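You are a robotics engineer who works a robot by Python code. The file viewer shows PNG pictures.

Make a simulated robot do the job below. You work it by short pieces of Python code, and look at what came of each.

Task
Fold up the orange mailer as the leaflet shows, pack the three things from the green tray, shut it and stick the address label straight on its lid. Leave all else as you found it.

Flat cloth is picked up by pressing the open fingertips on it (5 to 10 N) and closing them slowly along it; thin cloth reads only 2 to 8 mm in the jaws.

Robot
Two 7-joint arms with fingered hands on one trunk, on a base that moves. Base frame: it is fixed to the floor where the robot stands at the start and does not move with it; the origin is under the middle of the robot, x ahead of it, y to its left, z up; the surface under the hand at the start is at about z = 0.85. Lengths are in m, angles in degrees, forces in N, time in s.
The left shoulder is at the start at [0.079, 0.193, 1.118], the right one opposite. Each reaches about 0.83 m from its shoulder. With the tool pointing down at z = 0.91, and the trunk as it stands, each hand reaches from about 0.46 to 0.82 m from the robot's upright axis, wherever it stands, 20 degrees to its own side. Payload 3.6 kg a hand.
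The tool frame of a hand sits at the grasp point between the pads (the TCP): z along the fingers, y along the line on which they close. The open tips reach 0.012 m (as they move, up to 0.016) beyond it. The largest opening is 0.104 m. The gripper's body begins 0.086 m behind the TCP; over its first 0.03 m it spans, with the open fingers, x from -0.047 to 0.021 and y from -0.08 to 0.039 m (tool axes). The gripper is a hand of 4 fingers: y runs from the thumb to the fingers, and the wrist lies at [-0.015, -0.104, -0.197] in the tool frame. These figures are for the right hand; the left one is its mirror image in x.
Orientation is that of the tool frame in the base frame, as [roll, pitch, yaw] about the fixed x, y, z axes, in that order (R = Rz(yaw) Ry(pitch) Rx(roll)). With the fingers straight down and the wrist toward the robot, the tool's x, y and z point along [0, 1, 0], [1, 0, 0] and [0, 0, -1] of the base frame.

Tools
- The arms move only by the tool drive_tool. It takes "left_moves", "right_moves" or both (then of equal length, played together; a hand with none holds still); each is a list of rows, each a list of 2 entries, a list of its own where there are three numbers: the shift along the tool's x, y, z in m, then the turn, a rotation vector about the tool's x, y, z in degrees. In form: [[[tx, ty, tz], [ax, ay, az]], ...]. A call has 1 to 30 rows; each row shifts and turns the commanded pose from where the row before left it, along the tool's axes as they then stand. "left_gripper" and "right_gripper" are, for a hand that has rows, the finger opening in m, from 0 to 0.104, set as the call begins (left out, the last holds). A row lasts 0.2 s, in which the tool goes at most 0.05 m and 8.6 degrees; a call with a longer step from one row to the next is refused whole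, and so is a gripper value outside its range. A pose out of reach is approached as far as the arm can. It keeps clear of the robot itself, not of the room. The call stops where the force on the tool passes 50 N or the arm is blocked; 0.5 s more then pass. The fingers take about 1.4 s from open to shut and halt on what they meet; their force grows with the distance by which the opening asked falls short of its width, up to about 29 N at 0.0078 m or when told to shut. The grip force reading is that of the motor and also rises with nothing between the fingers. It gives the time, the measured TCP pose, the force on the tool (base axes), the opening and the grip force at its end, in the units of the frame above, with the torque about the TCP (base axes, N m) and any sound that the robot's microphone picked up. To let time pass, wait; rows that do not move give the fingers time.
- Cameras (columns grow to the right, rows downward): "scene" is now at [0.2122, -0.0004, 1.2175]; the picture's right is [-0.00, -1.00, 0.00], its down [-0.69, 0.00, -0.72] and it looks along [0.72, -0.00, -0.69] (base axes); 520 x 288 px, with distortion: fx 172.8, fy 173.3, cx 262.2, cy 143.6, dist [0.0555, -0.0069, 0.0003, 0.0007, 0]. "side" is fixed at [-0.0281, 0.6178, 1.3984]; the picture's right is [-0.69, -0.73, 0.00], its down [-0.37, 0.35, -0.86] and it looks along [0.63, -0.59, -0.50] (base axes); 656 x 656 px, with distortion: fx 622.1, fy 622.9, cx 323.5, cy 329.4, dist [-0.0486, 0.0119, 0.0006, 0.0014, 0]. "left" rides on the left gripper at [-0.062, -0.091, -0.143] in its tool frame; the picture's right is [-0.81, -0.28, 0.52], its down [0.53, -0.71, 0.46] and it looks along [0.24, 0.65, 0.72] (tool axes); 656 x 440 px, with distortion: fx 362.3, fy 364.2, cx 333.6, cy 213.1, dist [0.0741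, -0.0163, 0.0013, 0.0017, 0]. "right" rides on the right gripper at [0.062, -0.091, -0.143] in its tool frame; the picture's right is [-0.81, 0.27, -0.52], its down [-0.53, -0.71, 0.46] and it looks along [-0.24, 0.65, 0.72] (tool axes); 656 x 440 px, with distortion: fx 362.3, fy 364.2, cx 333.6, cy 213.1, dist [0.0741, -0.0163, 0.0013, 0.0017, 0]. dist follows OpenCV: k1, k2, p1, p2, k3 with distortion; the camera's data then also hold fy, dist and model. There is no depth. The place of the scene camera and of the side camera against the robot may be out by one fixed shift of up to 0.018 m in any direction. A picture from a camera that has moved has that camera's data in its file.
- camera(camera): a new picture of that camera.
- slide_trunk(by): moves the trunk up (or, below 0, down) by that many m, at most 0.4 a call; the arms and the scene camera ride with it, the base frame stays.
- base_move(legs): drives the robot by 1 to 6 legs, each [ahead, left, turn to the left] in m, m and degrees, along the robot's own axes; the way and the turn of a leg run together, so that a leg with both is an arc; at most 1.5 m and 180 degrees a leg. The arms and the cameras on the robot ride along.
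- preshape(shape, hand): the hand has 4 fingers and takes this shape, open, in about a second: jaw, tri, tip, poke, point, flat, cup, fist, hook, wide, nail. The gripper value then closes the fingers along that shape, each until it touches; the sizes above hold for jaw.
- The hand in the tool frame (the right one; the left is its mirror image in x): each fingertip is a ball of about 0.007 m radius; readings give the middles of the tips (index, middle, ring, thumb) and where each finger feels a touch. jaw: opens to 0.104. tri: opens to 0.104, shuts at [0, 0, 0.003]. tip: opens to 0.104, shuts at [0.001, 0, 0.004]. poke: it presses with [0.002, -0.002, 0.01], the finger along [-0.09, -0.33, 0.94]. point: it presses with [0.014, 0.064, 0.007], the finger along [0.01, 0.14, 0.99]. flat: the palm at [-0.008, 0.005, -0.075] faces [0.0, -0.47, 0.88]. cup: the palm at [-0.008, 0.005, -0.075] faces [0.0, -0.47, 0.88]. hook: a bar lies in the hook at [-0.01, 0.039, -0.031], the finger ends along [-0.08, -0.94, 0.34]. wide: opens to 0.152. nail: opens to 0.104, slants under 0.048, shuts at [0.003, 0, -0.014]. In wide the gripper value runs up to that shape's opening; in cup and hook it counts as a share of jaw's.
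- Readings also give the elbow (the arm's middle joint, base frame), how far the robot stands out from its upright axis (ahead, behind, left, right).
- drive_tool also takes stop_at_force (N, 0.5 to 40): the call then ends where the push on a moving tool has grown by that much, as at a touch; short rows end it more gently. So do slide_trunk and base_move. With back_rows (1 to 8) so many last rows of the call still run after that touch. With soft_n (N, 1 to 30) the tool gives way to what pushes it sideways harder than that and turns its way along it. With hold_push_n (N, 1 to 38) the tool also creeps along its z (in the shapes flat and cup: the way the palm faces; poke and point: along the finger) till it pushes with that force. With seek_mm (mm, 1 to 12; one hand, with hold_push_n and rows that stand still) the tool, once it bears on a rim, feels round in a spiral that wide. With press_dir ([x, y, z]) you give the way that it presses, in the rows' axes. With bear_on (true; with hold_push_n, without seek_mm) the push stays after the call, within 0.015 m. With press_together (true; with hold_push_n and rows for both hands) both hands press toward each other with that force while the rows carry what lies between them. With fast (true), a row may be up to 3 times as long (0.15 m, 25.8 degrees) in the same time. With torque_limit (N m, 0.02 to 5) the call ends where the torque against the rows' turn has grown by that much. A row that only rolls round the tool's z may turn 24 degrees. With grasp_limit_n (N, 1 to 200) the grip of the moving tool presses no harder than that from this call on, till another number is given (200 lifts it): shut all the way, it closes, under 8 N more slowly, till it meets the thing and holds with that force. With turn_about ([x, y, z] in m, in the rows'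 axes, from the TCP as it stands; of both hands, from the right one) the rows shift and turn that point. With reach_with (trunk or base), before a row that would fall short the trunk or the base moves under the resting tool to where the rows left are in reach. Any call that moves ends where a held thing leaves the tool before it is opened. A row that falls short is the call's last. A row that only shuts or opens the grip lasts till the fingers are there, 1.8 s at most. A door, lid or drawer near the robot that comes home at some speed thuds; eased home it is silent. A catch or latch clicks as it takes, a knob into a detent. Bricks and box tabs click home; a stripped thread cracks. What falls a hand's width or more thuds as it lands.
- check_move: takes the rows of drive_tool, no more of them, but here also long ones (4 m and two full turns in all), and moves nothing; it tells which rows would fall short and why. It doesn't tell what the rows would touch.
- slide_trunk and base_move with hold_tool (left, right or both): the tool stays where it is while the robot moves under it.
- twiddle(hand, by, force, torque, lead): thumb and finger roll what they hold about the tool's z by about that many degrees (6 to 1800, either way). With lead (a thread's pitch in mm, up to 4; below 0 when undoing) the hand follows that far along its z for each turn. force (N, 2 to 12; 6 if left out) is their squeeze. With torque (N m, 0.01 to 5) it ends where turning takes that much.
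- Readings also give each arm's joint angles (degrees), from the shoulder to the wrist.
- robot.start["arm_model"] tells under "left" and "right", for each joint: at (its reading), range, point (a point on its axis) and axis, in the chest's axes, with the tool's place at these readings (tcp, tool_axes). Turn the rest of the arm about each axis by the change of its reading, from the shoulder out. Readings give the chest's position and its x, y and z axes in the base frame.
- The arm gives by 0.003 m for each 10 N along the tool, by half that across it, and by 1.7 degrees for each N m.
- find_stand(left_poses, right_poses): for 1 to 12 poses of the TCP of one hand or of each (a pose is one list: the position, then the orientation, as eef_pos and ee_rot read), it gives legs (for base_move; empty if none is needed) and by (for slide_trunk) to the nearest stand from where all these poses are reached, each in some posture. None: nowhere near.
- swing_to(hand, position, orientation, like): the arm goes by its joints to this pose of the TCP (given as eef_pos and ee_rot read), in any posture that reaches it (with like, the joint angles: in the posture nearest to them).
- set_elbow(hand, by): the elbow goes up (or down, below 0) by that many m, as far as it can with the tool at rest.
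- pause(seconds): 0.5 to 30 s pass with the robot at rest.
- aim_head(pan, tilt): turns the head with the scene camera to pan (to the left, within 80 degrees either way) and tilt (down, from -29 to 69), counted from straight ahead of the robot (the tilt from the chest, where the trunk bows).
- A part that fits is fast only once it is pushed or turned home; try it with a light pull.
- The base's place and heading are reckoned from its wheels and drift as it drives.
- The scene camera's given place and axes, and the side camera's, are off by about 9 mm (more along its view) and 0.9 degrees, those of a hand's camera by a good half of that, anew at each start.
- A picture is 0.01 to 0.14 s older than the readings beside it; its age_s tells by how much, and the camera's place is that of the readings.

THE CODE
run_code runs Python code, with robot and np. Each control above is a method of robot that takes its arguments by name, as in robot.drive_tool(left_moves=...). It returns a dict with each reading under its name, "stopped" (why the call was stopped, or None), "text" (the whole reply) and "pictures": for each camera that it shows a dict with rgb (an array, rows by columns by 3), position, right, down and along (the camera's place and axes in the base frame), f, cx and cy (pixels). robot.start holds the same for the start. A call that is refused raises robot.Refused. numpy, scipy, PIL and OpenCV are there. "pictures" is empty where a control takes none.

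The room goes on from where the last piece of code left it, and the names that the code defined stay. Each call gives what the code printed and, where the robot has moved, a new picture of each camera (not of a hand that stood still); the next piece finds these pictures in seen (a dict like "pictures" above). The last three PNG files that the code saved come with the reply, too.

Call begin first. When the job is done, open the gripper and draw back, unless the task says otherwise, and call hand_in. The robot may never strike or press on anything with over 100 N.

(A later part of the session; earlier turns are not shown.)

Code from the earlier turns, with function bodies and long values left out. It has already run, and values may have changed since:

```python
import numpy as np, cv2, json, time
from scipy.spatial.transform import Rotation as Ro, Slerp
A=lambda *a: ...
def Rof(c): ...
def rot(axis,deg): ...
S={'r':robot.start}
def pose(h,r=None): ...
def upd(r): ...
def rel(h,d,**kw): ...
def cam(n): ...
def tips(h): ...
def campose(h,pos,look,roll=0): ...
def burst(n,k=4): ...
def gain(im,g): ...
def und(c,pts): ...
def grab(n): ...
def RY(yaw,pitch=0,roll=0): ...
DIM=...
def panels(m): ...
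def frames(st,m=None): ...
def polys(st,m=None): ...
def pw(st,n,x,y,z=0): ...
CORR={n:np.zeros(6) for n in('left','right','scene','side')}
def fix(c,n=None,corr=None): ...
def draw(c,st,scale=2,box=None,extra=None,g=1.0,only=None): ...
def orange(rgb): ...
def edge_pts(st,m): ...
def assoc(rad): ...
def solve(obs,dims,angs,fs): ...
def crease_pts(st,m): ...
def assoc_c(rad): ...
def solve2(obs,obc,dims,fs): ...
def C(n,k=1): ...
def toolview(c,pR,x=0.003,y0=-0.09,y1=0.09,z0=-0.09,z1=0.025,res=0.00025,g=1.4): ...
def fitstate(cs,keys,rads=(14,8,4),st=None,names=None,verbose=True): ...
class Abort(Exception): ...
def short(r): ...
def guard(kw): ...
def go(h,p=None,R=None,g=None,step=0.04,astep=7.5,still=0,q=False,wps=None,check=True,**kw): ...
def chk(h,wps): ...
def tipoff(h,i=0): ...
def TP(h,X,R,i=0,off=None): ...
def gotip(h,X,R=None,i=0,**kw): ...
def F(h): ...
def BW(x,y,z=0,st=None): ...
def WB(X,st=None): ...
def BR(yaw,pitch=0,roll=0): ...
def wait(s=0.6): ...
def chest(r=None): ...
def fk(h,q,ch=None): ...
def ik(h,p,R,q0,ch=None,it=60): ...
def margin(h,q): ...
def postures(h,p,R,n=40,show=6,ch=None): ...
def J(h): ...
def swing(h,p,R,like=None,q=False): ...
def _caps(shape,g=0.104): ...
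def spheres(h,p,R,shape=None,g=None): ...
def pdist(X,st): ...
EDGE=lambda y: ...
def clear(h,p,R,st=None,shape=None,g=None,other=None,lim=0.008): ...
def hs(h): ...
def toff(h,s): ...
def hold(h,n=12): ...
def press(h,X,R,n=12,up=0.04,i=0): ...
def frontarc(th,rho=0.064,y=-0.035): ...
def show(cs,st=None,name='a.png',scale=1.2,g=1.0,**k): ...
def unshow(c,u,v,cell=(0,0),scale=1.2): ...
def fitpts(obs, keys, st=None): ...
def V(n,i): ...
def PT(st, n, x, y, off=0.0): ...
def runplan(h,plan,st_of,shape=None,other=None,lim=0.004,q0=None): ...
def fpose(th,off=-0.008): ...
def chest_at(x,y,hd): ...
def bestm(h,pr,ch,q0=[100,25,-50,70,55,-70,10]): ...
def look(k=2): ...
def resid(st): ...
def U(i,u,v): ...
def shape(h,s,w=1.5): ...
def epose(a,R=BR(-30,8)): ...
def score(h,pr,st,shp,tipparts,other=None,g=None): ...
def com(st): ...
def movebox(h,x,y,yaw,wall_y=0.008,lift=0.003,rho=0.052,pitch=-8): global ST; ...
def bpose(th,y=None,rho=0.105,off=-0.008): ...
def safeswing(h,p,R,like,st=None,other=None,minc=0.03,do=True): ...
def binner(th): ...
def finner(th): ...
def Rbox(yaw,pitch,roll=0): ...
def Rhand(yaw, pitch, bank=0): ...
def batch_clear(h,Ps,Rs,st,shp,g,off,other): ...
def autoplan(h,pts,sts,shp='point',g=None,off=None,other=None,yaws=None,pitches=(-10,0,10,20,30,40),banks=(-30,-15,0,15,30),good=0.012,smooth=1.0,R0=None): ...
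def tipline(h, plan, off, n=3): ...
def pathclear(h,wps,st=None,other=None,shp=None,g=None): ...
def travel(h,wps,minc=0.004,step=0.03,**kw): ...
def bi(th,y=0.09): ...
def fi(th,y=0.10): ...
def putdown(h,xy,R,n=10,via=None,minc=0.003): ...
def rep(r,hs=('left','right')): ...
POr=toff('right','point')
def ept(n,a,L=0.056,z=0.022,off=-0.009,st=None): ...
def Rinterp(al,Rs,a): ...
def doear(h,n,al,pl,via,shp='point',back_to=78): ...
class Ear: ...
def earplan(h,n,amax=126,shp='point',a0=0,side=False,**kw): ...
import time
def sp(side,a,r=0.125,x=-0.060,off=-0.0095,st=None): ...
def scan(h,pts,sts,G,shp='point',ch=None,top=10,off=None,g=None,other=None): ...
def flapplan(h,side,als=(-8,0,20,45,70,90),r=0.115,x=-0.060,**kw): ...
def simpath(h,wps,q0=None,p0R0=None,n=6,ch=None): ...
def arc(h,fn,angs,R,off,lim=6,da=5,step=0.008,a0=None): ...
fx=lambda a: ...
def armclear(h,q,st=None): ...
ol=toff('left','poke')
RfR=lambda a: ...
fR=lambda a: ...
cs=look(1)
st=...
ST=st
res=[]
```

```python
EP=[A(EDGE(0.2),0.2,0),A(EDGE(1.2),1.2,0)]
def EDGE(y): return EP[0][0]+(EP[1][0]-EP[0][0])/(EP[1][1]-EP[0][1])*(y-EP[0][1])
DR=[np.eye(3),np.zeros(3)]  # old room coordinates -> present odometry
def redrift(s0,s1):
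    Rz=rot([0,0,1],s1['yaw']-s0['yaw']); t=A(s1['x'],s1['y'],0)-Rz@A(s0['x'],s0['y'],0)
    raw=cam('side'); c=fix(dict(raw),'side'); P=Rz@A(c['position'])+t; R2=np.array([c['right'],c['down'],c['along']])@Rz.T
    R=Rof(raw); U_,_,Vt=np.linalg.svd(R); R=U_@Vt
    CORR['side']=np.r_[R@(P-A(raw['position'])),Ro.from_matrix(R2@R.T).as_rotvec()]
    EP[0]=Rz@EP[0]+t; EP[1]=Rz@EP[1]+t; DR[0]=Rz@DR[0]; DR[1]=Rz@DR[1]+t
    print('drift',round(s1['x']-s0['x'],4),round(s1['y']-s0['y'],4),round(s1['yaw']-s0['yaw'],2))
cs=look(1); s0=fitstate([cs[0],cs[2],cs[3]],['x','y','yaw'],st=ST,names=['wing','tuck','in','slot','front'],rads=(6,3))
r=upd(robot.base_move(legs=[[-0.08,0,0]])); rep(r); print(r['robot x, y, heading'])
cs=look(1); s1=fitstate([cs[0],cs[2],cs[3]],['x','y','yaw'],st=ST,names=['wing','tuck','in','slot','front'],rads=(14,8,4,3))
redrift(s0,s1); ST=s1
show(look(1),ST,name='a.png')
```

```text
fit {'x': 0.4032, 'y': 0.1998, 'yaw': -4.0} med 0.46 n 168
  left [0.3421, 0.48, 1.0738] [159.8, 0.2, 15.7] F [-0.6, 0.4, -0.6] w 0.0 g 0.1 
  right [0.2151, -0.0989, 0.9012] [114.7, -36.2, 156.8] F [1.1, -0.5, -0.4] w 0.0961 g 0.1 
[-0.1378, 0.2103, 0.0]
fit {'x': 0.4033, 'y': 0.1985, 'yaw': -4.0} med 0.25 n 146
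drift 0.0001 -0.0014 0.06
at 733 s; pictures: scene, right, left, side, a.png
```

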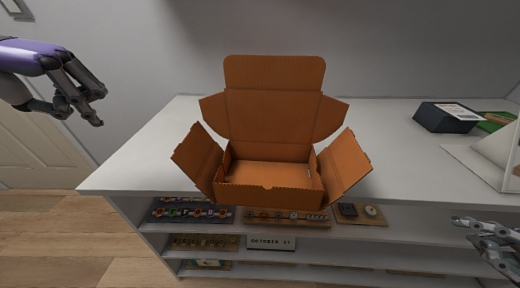

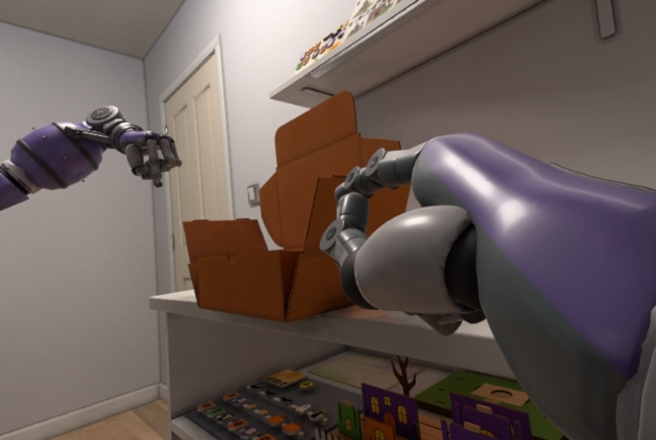

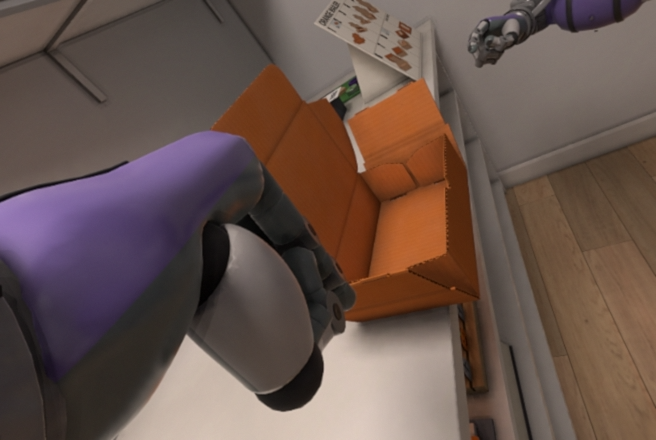

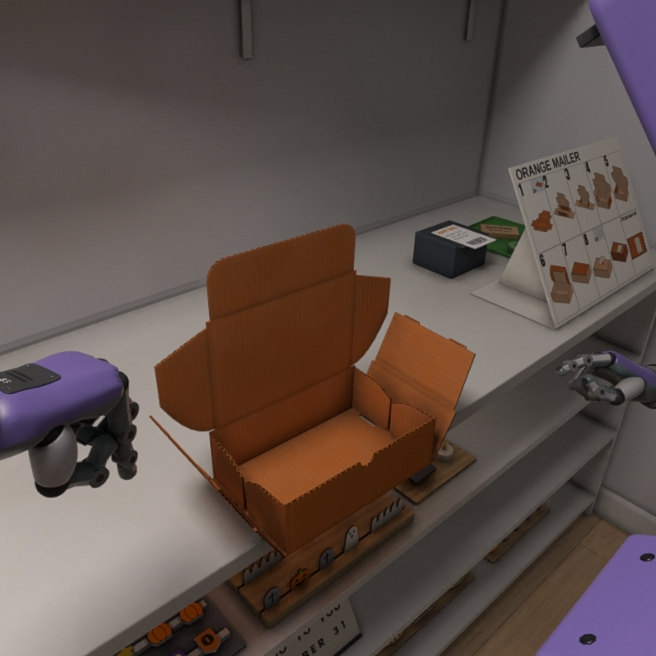

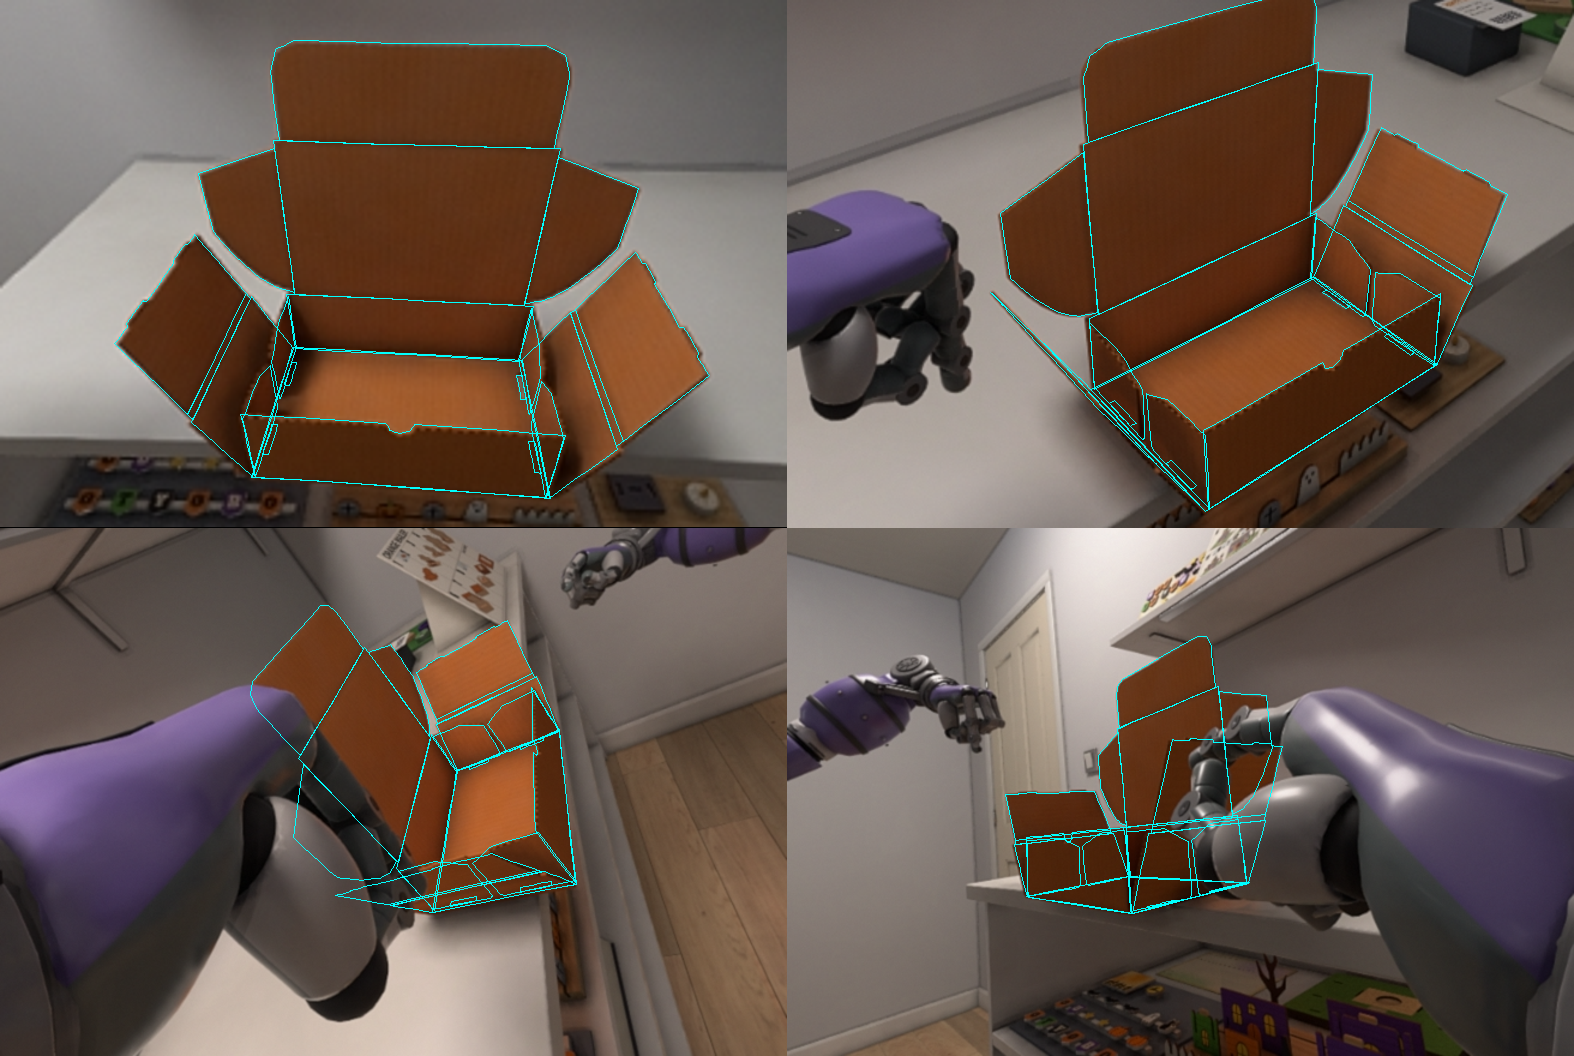

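```python
R=Rhand(10,10,10)
w=[TP('right',BW(-0.14,-0.25,0.16),Rhand(55,35,20)),TP('right',BW(-0.06,-0.08,0.17),Rhand(25,15,10)),TP('right',BW(0.03,0.0,0.11),R),TP('right',BW(0.052,0.0,0.017),R)]
m,q=simpath('right',w+[(w[-1][0]+A(0.07,0,0),R)]); print(m,q.round(),pathclear('right',w,other=hs('left')))
m,q=simpath('right',w); print(armclear('right',q))
travel('right',w[:3],minc=0.008,astep=6); print(J('right'),armclear('right',J('right')))
```

```text
[23, -99, -99, 1, -99] [-58. 146.  73. 104.  37. -53.  92.] 0.009118469476720887
0.04946176188998424
Traceback (most recent call last):
  File "code121", line 5, in <module>
    travel('right',w[:3],minc=0.008,astep=6); print(J('right'),armclear('right',J('right')))
    ~~~~~~^^^^^^^^^^^^^^^^^^^^^^^^^^^^^^^^^^
Abort: right hand would fall short: row 11, 12, 13 (row 11: joint 4 at its end (1 is at the shoulder); short by 0.018 m and 3.0 degrees; another posture of the arm reaches the last pose; with reach_with the robot looks for a place from which the rows are in reach)
at 733 s; pictures: scene, side
```

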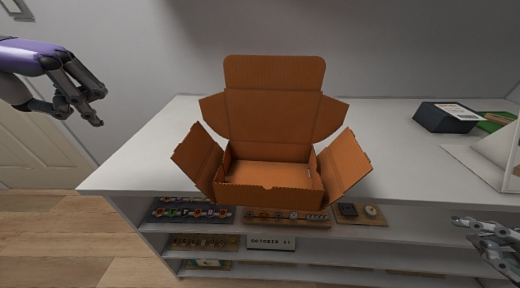

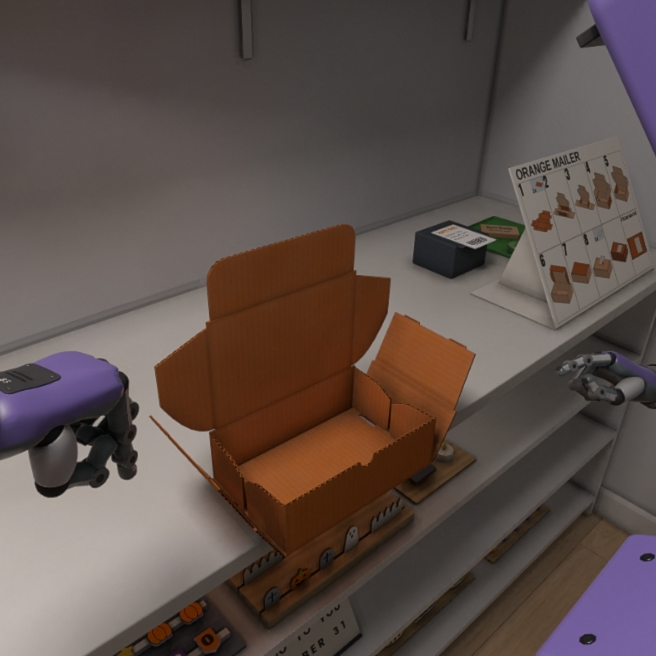

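```python
src='''
OBST=[]  # extra obstacles: (centre, half sizes) boxes in odometry
def obst_clear(X,r):
    d=np.full(len(X),9.)
    for c,hf in OBST: d=np.minimum(d,np.linalg.norm(np.maximum(np.abs(X-c)-hf,0),axis=1))
    return d-r
def interp(p0,R0,wps,ds=0.025,da=7):
    Ps=[];Rs=[]
    for p1,R1 in wps:
        rv=Ro.from_matrix(R0.T@R1).as_rotvec(); n=max(1,int(np.ceil(max(np.linalg.norm(p1-p0)/ds,np.degrees(np.linalg.norm(rv))/da)))); s=np.linspace(0,1,n+1)[1:]
        Ps.append(p0+(p1-p0)*s[:,None]); Rs.append(R0@Ro.from_rotvec(rv*s[:,None]).as_matrix()); p0,R0=p1,R1
    return np.vstack(Ps),np.vstack(Rs)
def evalpath(h,wps,st,other,shp=None,g=None,q0=None,start=None,ik_=True,minc=0.01):
    p0,R0=start or pose(h); Ps,Rs=interp(p0,R0,wps); sg=1 if h=='right' else -1
    sh=fk(h,J(h))[2][1]; dw=np.linalg.norm(Ps+Rs@A(-0.015*sg,-0.104,-0.197)-sh,axis=1)
    lo=min(0.275,dw[0]-0.003,dw[-1]-0.003); hi=max(0.575,dw[0]+0.002,dw[-1]+0.002)
    if dw.min()<lo or dw.max()>hi: return None
    cl=batch_clear(h,Ps,Rs,st,shp,g,A(9,9,9),other)
    if OBST:
        X0,r,_=spheres(h,np.zeros(3),np.eye(3),shp,g); X=(Ps[:,None]+np.einsum('nij,kj->nki',Rs,X0)); cl=np.minimum(cl,obst_clear(X.reshape(-1,3),np.tile(r,len(Ps))).reshape(len(Ps),-1).min(1))
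    s=np.r_[0,np.cumsum(np.linalg.norm(np.diff(Ps,axis=0),axis=1))]
    need=np.minimum(minc,np.minimum(cl[0]-0.002+0.25*s,cl[-1]-0.002+0.25*(s[-1]-s))); need=np.maximum(need,min(0.002,cl[0]-0.001,cl[-1]-0.001))
    if (cl<need).any(): return None
    if not ik_: return cl.min()
    q=J(h) if q0 is None else q0; m=99; ac=9
    for p,R in zip(Ps,Rs):
        q,e=ik(h,p,R,q)
        if e>1e-3 or q[1]>88: return None
        m=min(m,margin(h,q)); ac=min(ac,armclear(h,q,st))
    return m,ac,cl.min(),q
def armclear(h,q,st=None):
    pts=fk(h,q)[2]; el,wr=pts[3],pts[5]; X=np.linspace(el,wr,10); r=np.interp(np.linspace(0,1,10),[0,0.3,0.7,1],[0.055,0.065,0.06,0.04])
    d=np.min([v for v in pdist(X,st or ST).values()],0); t=np.hypot(np.maximum(EDGE(X[:,1])-X[:,0],0),np.maximum(X[:,2]-0.85,0))
    return min((np.minimum(d,t)-r).min(),obst_clear(X,r).min())
def route(h,goal,st=None,minc=0.015,n=400,shp=None,g=None,seed=0,mina=0.005,minm=4,verbose=True):
    st=st or ST; rng=np.random.default_rng(seed); other=hs('left' if h=='right' else 'right'); p0,R0=pose(h); p1,R1=goal
    rv=Ro.from_matrix(R0.T@R1).as_rotvec(); cands=[[goal]]; sg=1 if h=='right' else -1
    for i in range(n):
        k=1+i%3; w=[]; sc=rng.uniform(0.3,1)
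        for s in np.sort(rng.uniform(0,1,k)) if k<3 else (rng.uniform(0,0.15),rng.uniform(0.3,0.7),rng.uniform(0.85,1)):
            p=p0+(p1-p0)*s+sc*A(rng.normal(0,0.05),rng.normal(0,0.06),rng.uniform(0,0.2)); t=np.clip(s+rng.normal(0,0.2),0,1)
            w.append((p,rot([0,0,1],sg*sc*rng.normal(8,18))@R0@Ro.from_rotvec(rv*t).as_matrix()))
        cands.append(w+[goal])
    def L(w):
        a,Ra=p0,R0; t=0
        for p,R in w: t+=np.linalg.norm(p-a)+0.12*np.linalg.norm(Ro.from_matrix(Ra.T@R).as_rotvec()); a,Ra=p,R
        return t
    cands.sort(key=L); best=None; found=0
    for w in cands:
        r=evalpath(h,w,st,other,shp,g,minc=minc)
        if r is None or r[0]<minm or r[1]<mina: continue
        c=L(w)-0.004*min(r[0],15)-2*min(r[1],0.03); found+=1
        if best is None or c<best[0]: best=(c,w,r)
        if found>=4 or (len(w)==1 and r[0]>10): break
    if best is None: raise Abort('no route')
    if verbose: print('route',len(best[1]),'wps, margin %d arm %d hand %d mm'%(best[2][0],best[2][1]*1000,best[2][2]*1000),best[2][3].round())
    return best[1]
def goto(h,goal,step=0.03,astep=6,**k):
    w=route(h,goal,**k); return go(h,wps=w,step=step,astep=astep,q=True)
'''
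open('lib9.py','w').write(src); exec(src)
t0=time.time()
goto('right',TP('right',BW(0.04,0.0,0.10),Rhand(20,10,10)))
print(time.time()-t0,J('right'),armclear('right',J('right')))
w=[TP('right',BW(0.052,0.0,0.017),Rhand(12,10,10))]
print(evalpath('right',w,ST,hs('left')))
```

```text
route 2 wps, margin 14 arm 49 hand 22 mm [ 81.  32. -43. 123.  38. -87.  49.]
9.255671977996826 [ 79.8  31.8 -41.2 123.9  37.8 -88.   48.2] 0.04992866476840451
(np.float64(20.576912079458808), np.float64(0.037241050095038954), np.float64(0.009118469476720887), array([ 71.0122,  29.4085, -47.6219, 119.6443,  21.2892, -82.1274,  54.7303]))
at 737 s; pictures: scene, right, side
```

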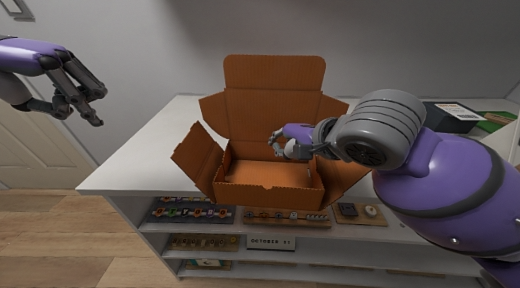

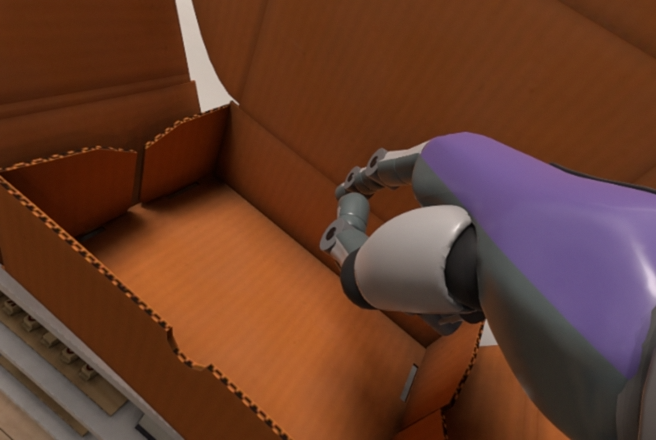

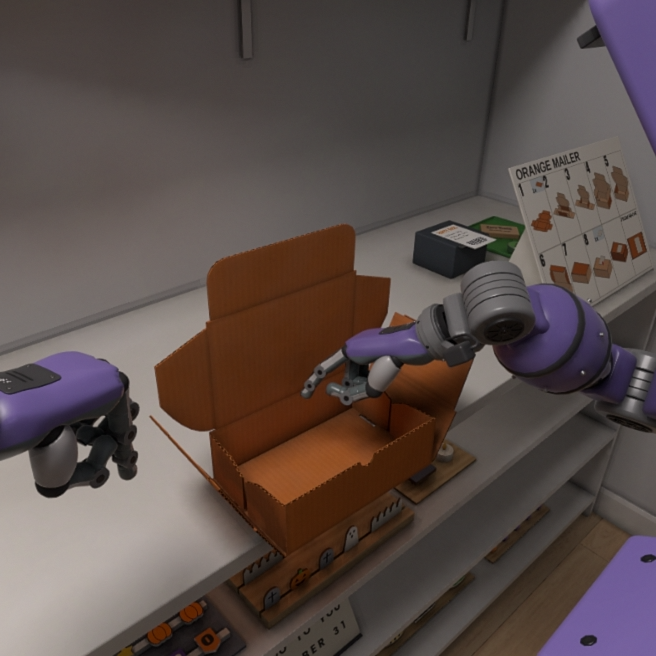

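```python
R=Rhand(12,10,10)
go('right',wps=[TP('right',BW(0.052,-0.005,0.017),R)],step=0.02,q=True)
p=BW(0.0685,-0.005,0.017)
go('right',wps=[TP('right',p,R),TP('right',p+A(0.05,0,0),R)],step=0.006,still=2)
ST=dict(ST,x=ST['x']+0.05)
go('right',wps=[TP('right',BW(0.045,-0.005,0.02),R),TP('right',BW(0.035,-0.005,0.11),Rhand(25,10,10))],step=0.015,q=True)
cs=look(1); st=fitstate(cs,['x','y','yaw','back','lid','sideL','sideR','front'],st=ST,names=['wing','tuck','in','slot','front'],rads=(12,6,3)); show(cs,st,name='a.png')
```

```text
right [0.4615, 0.1683, 0.856] [170.1, -9.8, 98.0] F [-0.5, -0.3, -0.7] w 0.0961 g 0.1 
fit {'x': 0.4583, 'y': 0.1953, 'yaw': -1.0, 'back': 92.5, 'lid': -2.0, 'sideL': 60.7, 'sideR': 60.9, 'front': 87.4} med 0.37 n 130
at 744 s; pictures: scene, right, side, a.png
```

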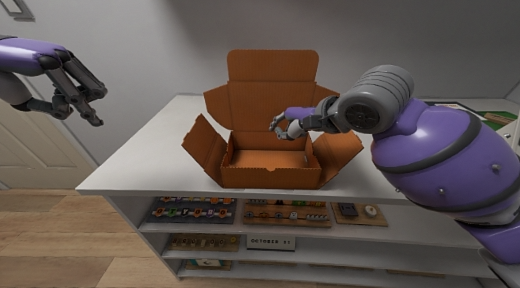

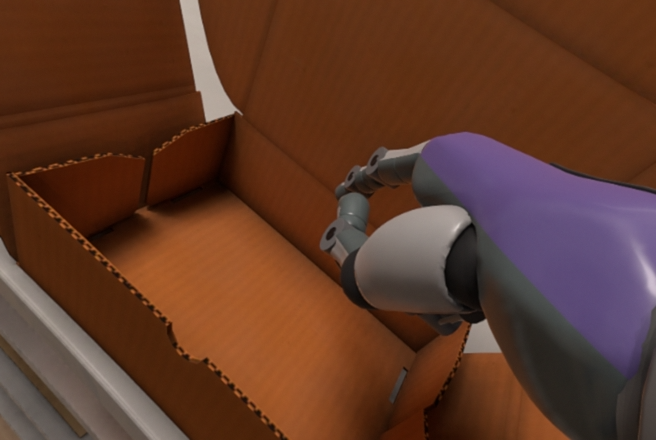

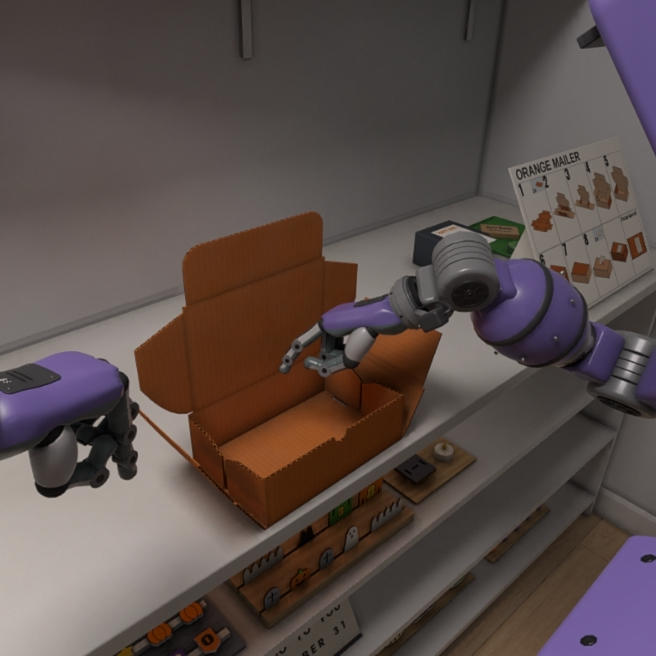

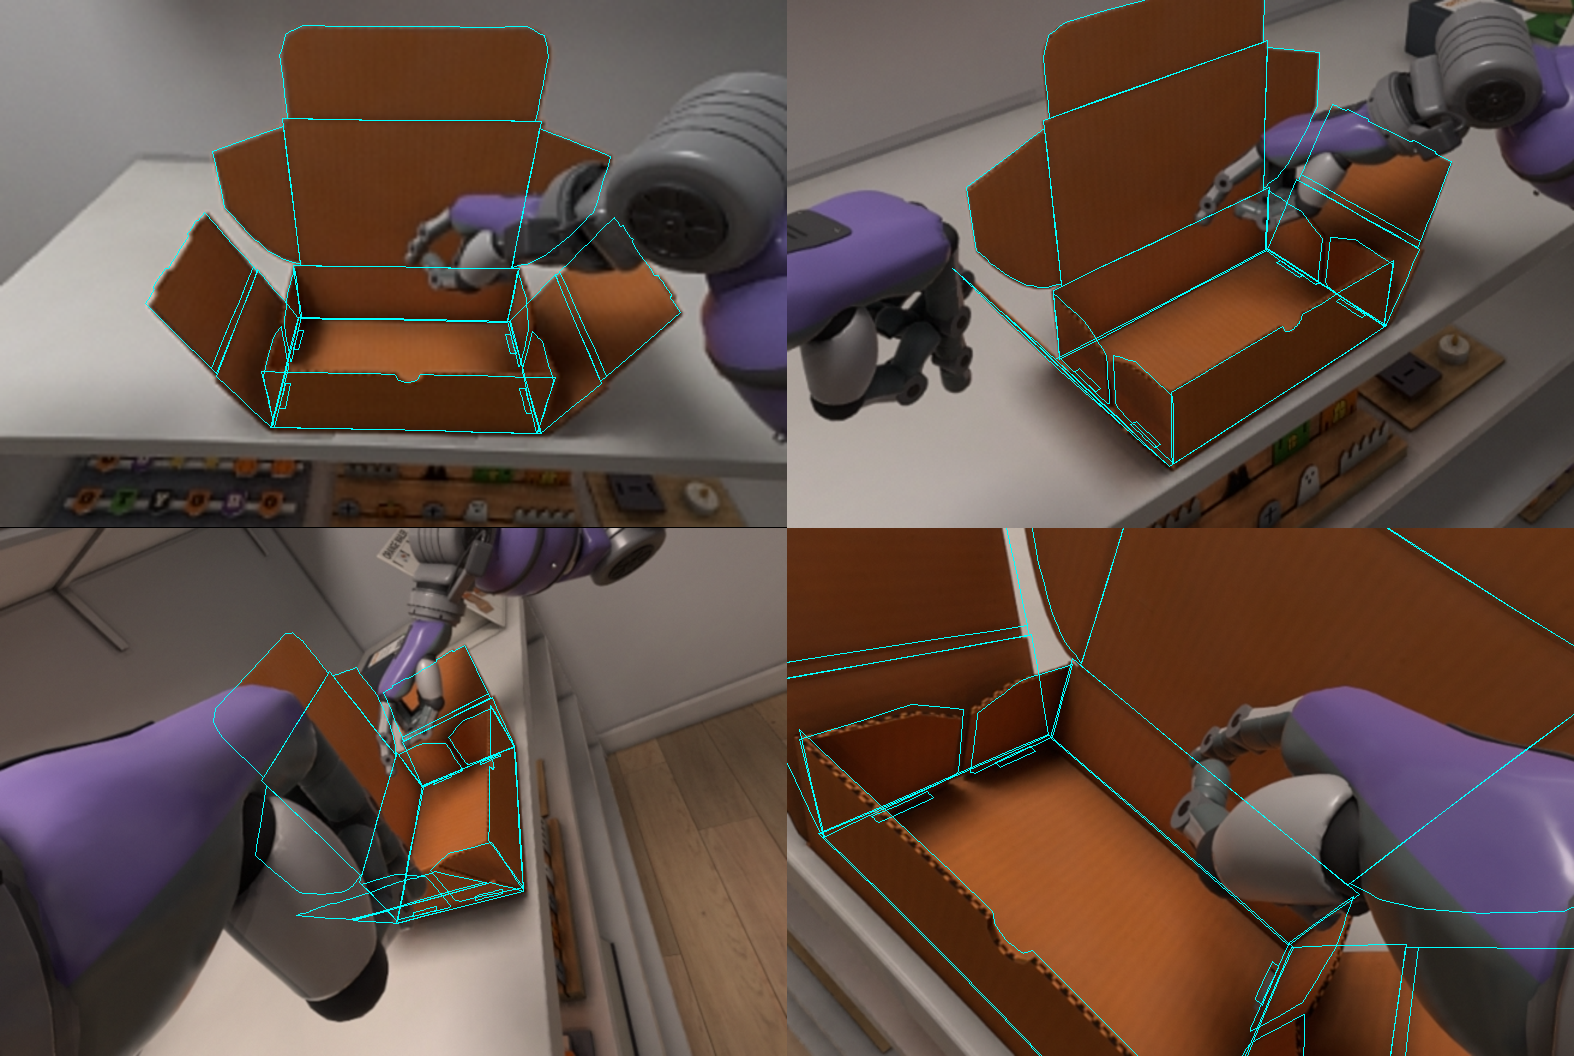

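```python
goto('right',(BW(-0.06,-0.30,0.17),Rhand(70,25,0)))
shape('right','jaw')
cs=look(1); st=fitstate(cs,['x','y','yaw','back','lid','sideL','sideR','front'],st=st,names=['wing','tuck','in','slot','front'],rads=(6,3)); show(cs,st,name='a.png'); ST=st
def rollpose(h,t):
    # t<0: wall angle 90+t ; t>=0: inner fold angle
    n='R' if h=='right' else 'L'; s=-1 if n=='R' else 1
    a=min(90,90+t); th=max(0,t); st=dict(ST); st.update({'side'+n:a,'strip'+n:th/2,'in'+n:th/2})
    y2=DIM['w']+DIM['Hs']+DIM['St']; r=np.interp(t,[-30,0,90,135,180],[0.052,0.05,0.048,0.048,0.05])
    Fc=WB(PT(st,'in'+n,-0.012,s*(y2+r),-0.0085)); f=A(DIM['w']-s*Fc[1],Fc[2])
    if t>=90:
        T=A(-0.0085,np.interp(t,[90,135,180],[0.042,0.038,0.03])); d=f-T; ph=np.degrees(np.arctan2(d[1],d[0])); g=np.linalg.norm(d)-0.014; yaw=90
    else:
        ph=np.interp(t,[-30,0,60,90],[48,42,36,34.5]); g=np.interp(t,[-30,30,60,90],[0.085,0.085,0.078,0.062]); yaw=np.interp(t,[-30,20],[72,90])
    R=Rhand(-s*yaw,ph,0); off=A(0,g/2+0.007,0.0035)
    return BW(*Fc)-R@off,R,g,st,ph
q=J('right')
for t in (-36,-30,-15,0,30,60,89,90,105,120,135,150,165,180):
    p,R,g,st_,ph=rollpose('right',t); q,e=ik('right',p,R,q)
    if t==-36: st_=ST
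    print(t,'g %.3f ph %.0f m%d'%(g,ph,margin('right',q)),'FAIL' if e>1e-3 else '','arm %d'%(1000*armclear('right',q,st_)),clear('right',p,R,st_,'jaw',g,lim=0.004))
```

```text
route 1 wps, margin 29 arm 79 hand 16 mm [ 73.  61.  -9.  88. 115. -85. -50.]
fit {'x': 0.4569, 'y': 0.1955, 'yaw': -0.9, 'back': 93.0, 'lid': -3.1, 'sideL': 60.8, 'sideR': 61.3, 'front': 87.4} med 0.49 n 196
-36 g 0.085 ph 48 m31  arm 67 []
-30 g 0.085 ph 48 m33  arm 73 ['inR/index 3', 'inR/itip -1', 'inR/mid 3']
-15 g 0.085 ph 45 m31  arm 86 ['inR/itip -1', 'inR/mid 2']
0 g 0.085 ph 42 m28  arm 96 ['inR/itip -0', 'inR/mid 1']
30 g 0.085 ph 39 m22  arm 100 ['inR/itip 1', 'inR/mid -1', 'inR/ring 3']
60 g 0.078 ph 36 m25  arm 97 ['inR/itip 1', 'inR/mid -1', 'inR/ring 3']
89 g 0.063 ph 35 m27  arm 87 ['sideR/thtip 2', 'inR/itip 1', 'inR/mid -1', 'inR/ring 3']
90 g 0.062 ph 37 m27  arm 81 ['feR/thtip 3', 'sideR/thtip 0', 'inR/itip 1', 'inR/mid -1', 'inR/ring 3']
105 g 0.057 ph 28 m27  arm 89 ['feR/thtip 3', 'sideR/thtip 0', 'inR/itip 1', 'inR/mid -1', 'inR/ring 2']
120 g 0.050 ph 20 m27  arm 73 ['feR/thtip 3', 'sideR/thtip 0', 'inR/itip 1', 'inR/mid -1', 'inR/ring 2']
135 g 0.042 ph 11 m26  arm 60 ['feR/thtip 3', 'sideR/thtip -0', 'sideR/thumb 3', 'inR/itip 1', 'inR/mid -1', 'inR/ring 2']
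150 g 0.033 ph 3 m24  arm 51 ['feR/thtip 3', 'feR/thumb 4', 'sideR/thbase 4', 'sideR/thtip -0', 'sideR/thumb 1', 'stripR/thbase 4', 'stripR/thumb 3', 'inR/itip 1', 'inR/mid -0', 'inR/ring 1']
165 g 0.022 ph -5 m22  arm 46 ['feR/thtip 3', 'feR/thumb 2', 'sideR/thbase -1', 'sideR/thtip -0', 'sideR/thumb -1', 'stripR/thbase -1', 'stripR/thumb -1', 'inR/itip 1', 'inR/mid -0', 'inR/ring 1', 'inR/thbase 3']
180 g 0.010 ph -14 m19  arm 44 ['feR/mid 4', 'feR/thtip 1', 'feR/thumb -1', 'beR/mid 4', 'sideR/thbase -6', 'sideR/thtip -2', 'sideR/thumb -5', 'stripR/thbase -6', 'stripR/thumb -5', 'inR/itip 1', 'inR/mid -0', 'inR/ring 1', 'inR/thbase -2', 'inR/thumb 2']
at 749 s; pictures: scene, right, side, a.png
```

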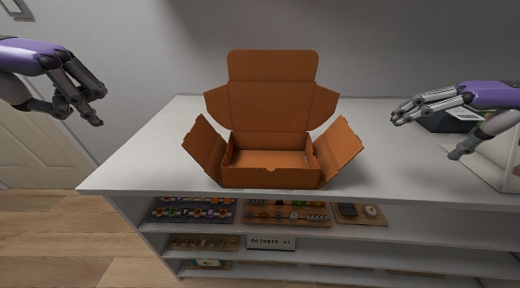

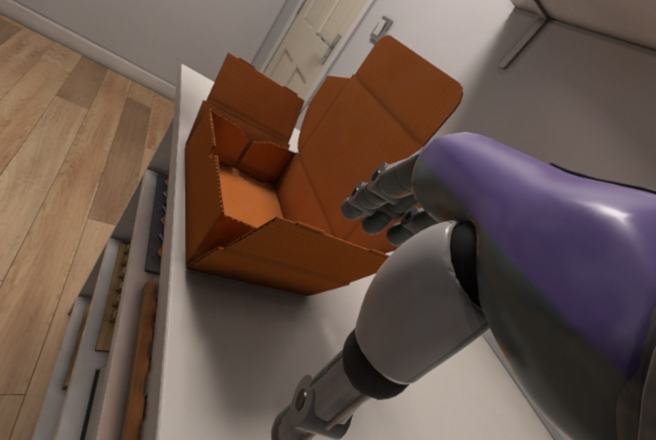

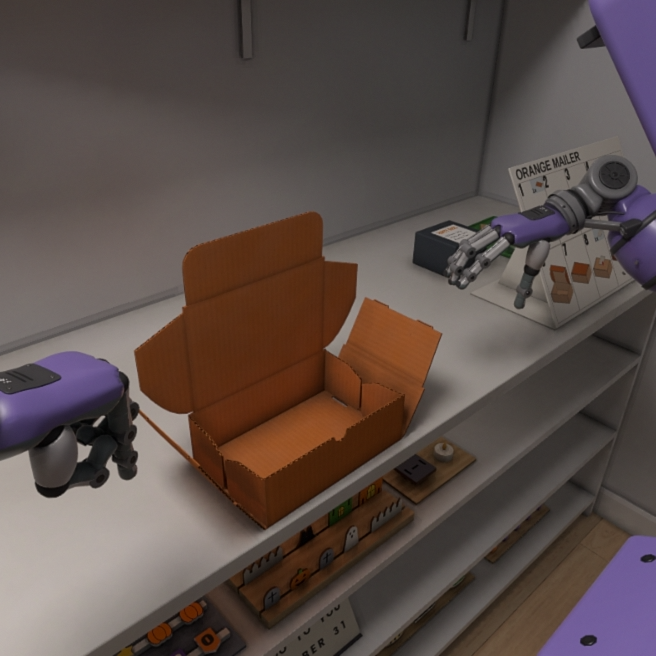

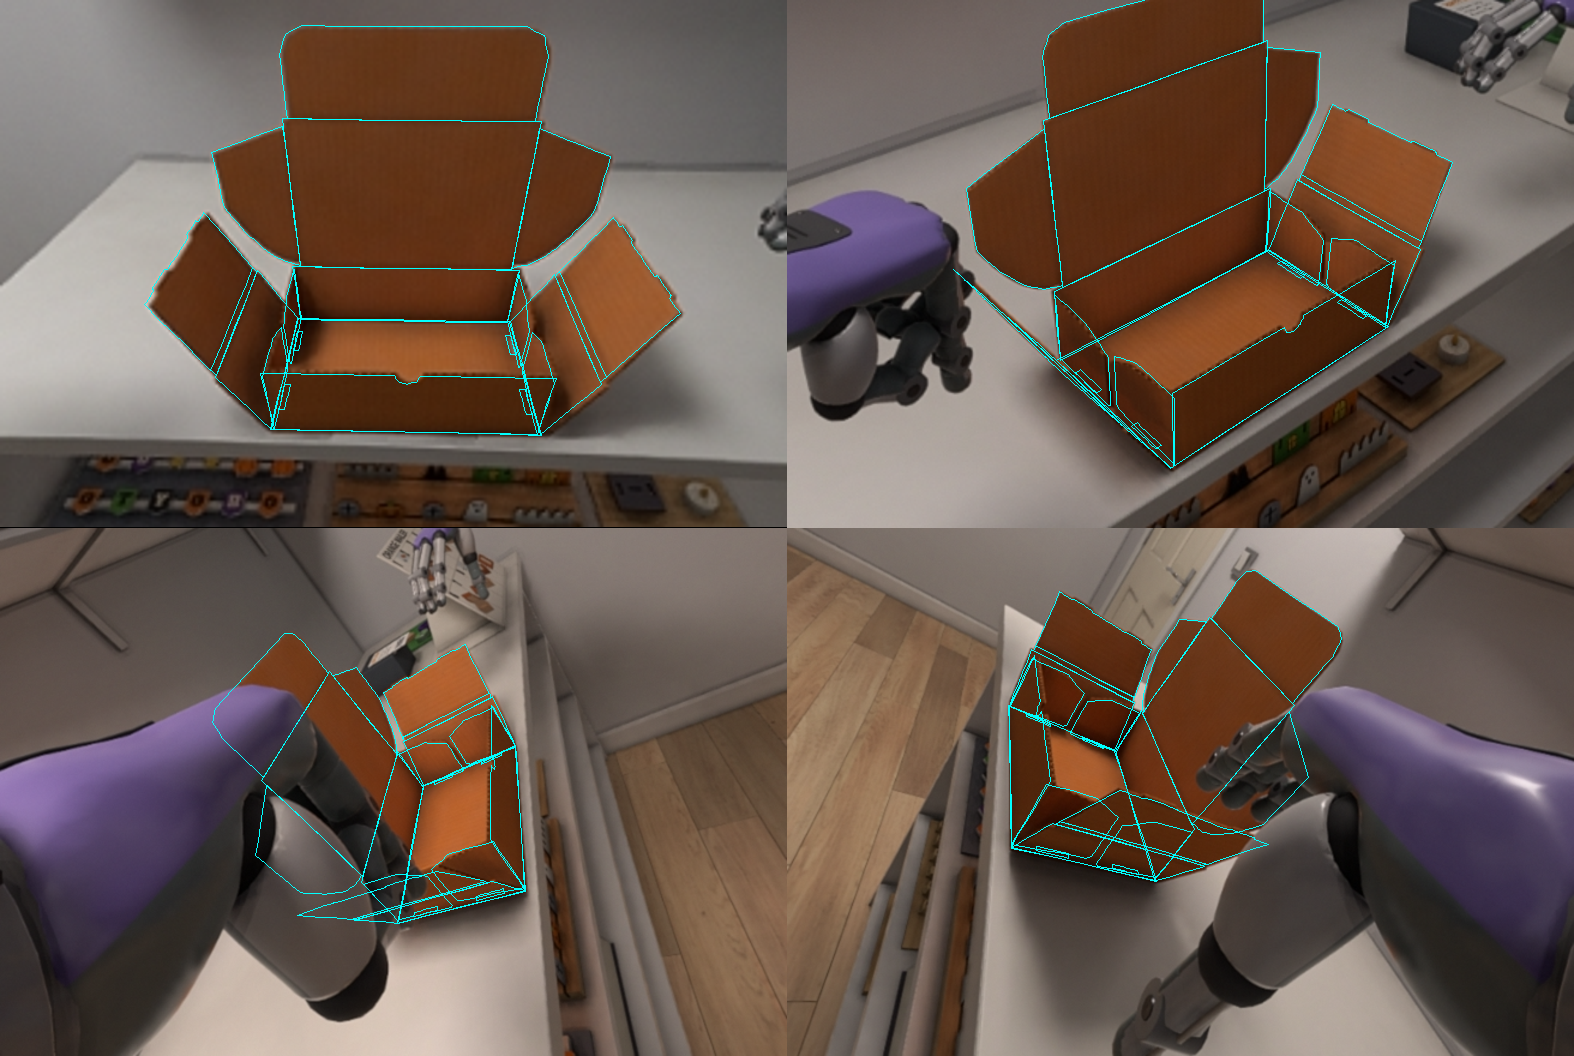

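```python
def rollpose(h,t):
    n='R' if h=='right' else 'L'; s=-1 if n=='R' else 1
    a=min(90,90+t); th=max(0,t); st=dict(ST); st.update({'side'+n:a,'strip'+n:th/2,'in'+n:th/2})
    y2=DIM['w']+DIM['Hs']+DIM['St']; r=np.interp(t,[-30,0,90,135,180],[0.052,0.05,0.048,0.048,0.05])
    Fc=WB(PT(st,'in'+n,-0.012,s*(y2+r),-0.0085)); f=A(DIM['w']-s*Fc[1],Fc[2])
    if t>=90:
        T=A(-0.0085,min(0.043,f[1]-np.interp(t,[135,180],[0.014,0.002]))); d=f-T; ph=np.degrees(np.arctan2(d[1],d[0])); g=np.linalg.norm(d)-0.014; yaw=90
    else:
        ph=np.interp(t,[-30,0,60,90],[48,42,36,36]); g=np.interp(t,[-30,30,60,90],[0.085,0.085,0.078,0.062]); yaw=np.interp(t,[-30,20],[72,90])
    R=Rhand(-s*yaw,ph,0); off=A(0,g/2+0.007,0.0035)
    return BW(*Fc)-R@off,R,g,st,ph
res=[]
for hy in (0.02,0.035):
  for ypb in [(y,p,b) for y in (-45,-30,-15,0) for p in (5,12,20) for b in (-15,0,15)]:
    R=Rhand(*ypb); p=BW(0.005,hy,0.007)-R@ol
    c=min(batch_clear('left',p[None],R[None],rollpose('right',t)[3],'poke',None,ol,spheres('right',*rollpose('right',t)[:2],'jaw',rollpose('right',t)[2]))[0] for t in (70,90,110))
    if c<0.008: continue
    q,e=ik('left',p,R,A(100,25,-50,70,55,-70,10)); res.append((round(margin('left',q)) if e<1e-3 else -99,round(c*1000),round(armclear('left',q)*1000),hy,ypb))
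res.sort(key=lambda k:-(min(k[0],25)+3*min(k[1],11)+min(k[2],25))); print(res[:8])
_,_,_,hy,ypb=res[0]; RH=Rhand(*ypb)
goto('left',TP('left',BW(0.005,hy,0.05),RH))
putdown('left',(0.005,hy),RH,30,via=[])
print(armclear('left',J('left')),J('left'))
```

```text
[(46, 12, 40, 0.02, (-45, 5, 15)), (42, 12, 43, 0.02, (-45, 12, 15)), (39, 12, 45, 0.02, (-45, 20, 15)), (44, 12, 32, 0.02, (-30, 5, 0)), (37, 12, 56, 0.02, (-30, 5, 15)), (43, 12, 38, 0.02, (-30, 12, 0)), (40, 12, 60, 0.02, (-30, 12, 15)), (39, 12, 48, 0.02, (-30, 20, 0))]
route 1 wps, margin 30 arm 54 hand 18 mm [ 95.  25. -59.  99.  44. -74.  10.]
t 756.3 STOP: stopped in row 5 (left hand): the force on the tool changed by as much as was asked; the commanded p
  left [0.4635, 0.2168, 0.866] [174.6, -14.7, 43.9] F [-1.3, 1.4, 1.8] w 0.0 g 0.0 [[-0.0051, 0.0035, 0.011], None, None, None]
hold left [ 2.2  3.5 32.2] [0.0073 0.0179 0.0098]
0.03985207207620397 [ 88.8  24.6 -58.5  97.4  38.9 -67.9   9.1]
at 758 s; pictures: scene, left, side
```

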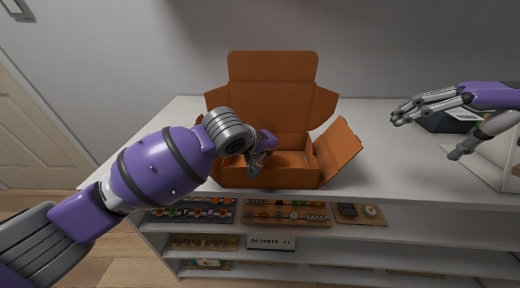

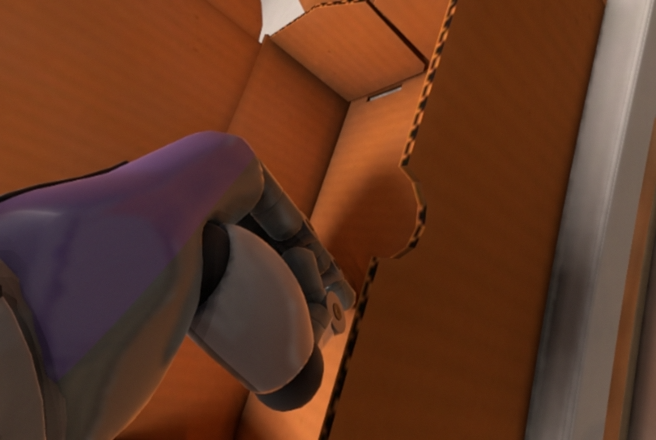

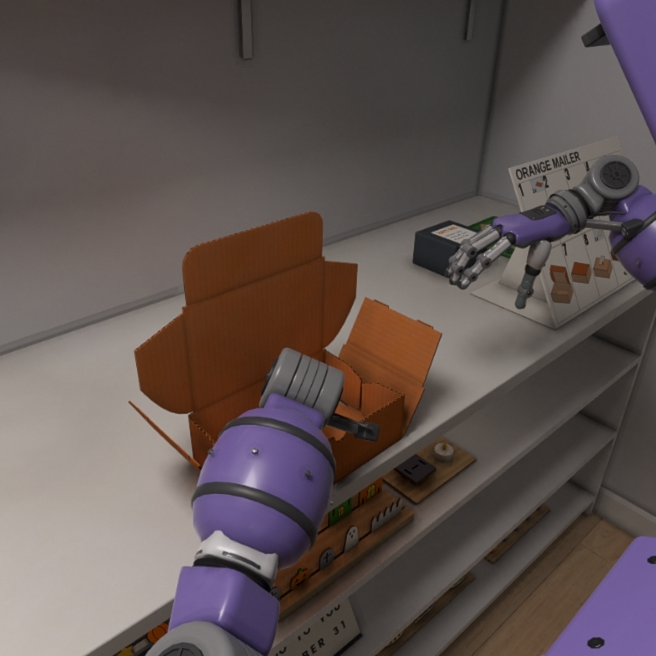

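```python
class Roll:
    def __init__(s,h): s.h=h; s.t=-40; s.g=0.085
    def start(s):
        p,R,g,_,_=rollpose(s.h,-40); go(s.h,g=0.085,still=2,q=True); goto(s.h,(p,R),minc=0.012)
    def to(s,ts,lim=8,dt=6):
        for t in ts:
            n=max(1,int(np.ceil(abs(t-s.t)/dt))); L=[rollpose(s.h,x) for x in np.linspace(s.t,t,n+1)[1:]]; g=L[-1][2]
            if abs(g-s.g)>0.0032: s.g=g
            r=go(s.h,wps=[x[:2] for x in L],g=max(0,s.g),step=0.005,astep=2.5,still=3,q=True); s.t=t
            f=A(r.get(s.h+'_mean force',r[s.h+'_wrist_force'])); print(t,f.round(1),'w',r[s.h+'_gripper_width'],'g',r[s.h+'_grip_force'],[int(k is not None) for k in r[s.h+'_finger_touch']] if s.h+'_finger_touch' in r else '')
            if np.linalg.norm(f)>lim or r['stopped']: raise Abort('high force')
print([k for k in S['r'] if k.startswith('right')])
RL=Roll('right'); RL.start(); RL.to([-20,0,15,30,45])
```

```text
['right_eef_pos', 'right_ee_rot', 'right_wrist_force', 'right_moment', 'right_gripper_width', 'right_grip_force', 'right_shape', 'right_fingertips', 'right_joint angles', 'right_elbow', "right joints allow a turn about the tool's z of", 'right hand out of reach, approached as far as the arm can', 'right_mean force', 'right_still pressing with']
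route 1 wps, margin 30 arm 63 hand 16 mm [ 66.  40.  -6.  64. 120. -85. -78.]
-20 [-0.  -0.3 -0. ] w 0.0862 g 0.1 
0 [ 0.1 -0.4 -0. ] w 0.0853 g 0.1 
15 [-0.4 -1.2  0.2] w 0.0858 g 0.0 
30 [ 0.1 -1.6  0.7] w 0.0858 g 0.0 
45 [ 0.  -2.8  0.9] w 0.0808 g 0.0
at 777 s; pictures: scene, right, left, side
```

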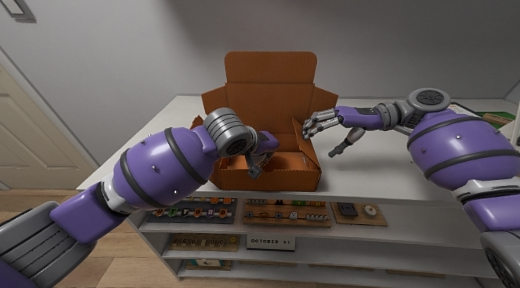

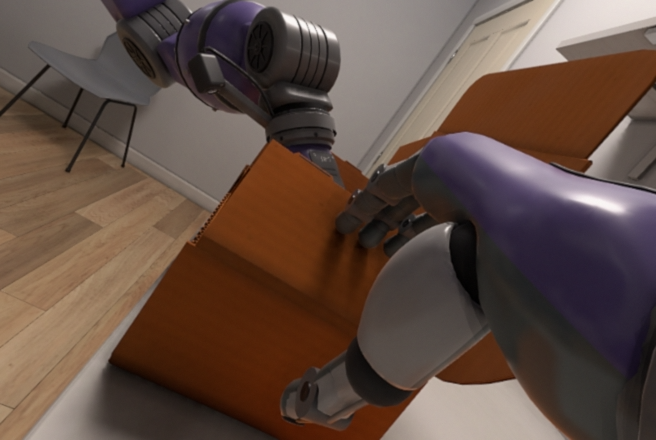

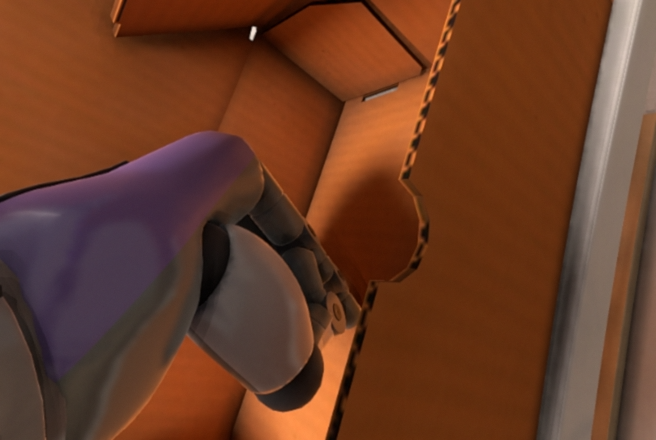

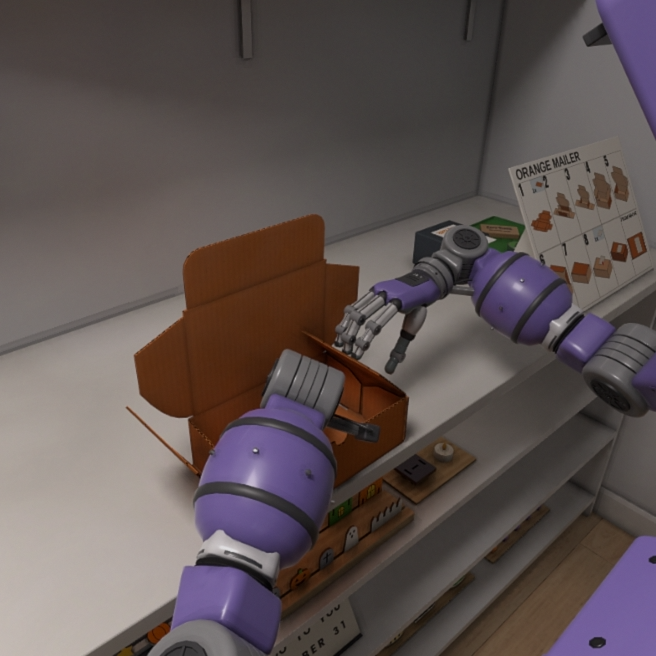

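```python
cs=look(1); st=fitstate(cs,['x','y','yaw','back','lid','sideL'],st=dict(ST,sideR=90,stripR=22,inR=22),names=['wing','tuck','inL','slot','front'],rads=(8,4,3)); show(cs,st,name='a.png')
print(F('left'),WB(tips('left')[0]),[k for k in S['r'] if 'touch' in k])
```

```text
fit {'x': 0.4551, 'y': 0.1998, 'yaw': -0.8, 'back': 96.2, 'lid': -5.7, 'sideL': 60.4} med 0.41 n 116
[-1.8  0.1 30.7] [-0.0073  0.0239  0.0071] ['left_touch', 'right_touch']
at 777 s; pictures: a.png
```

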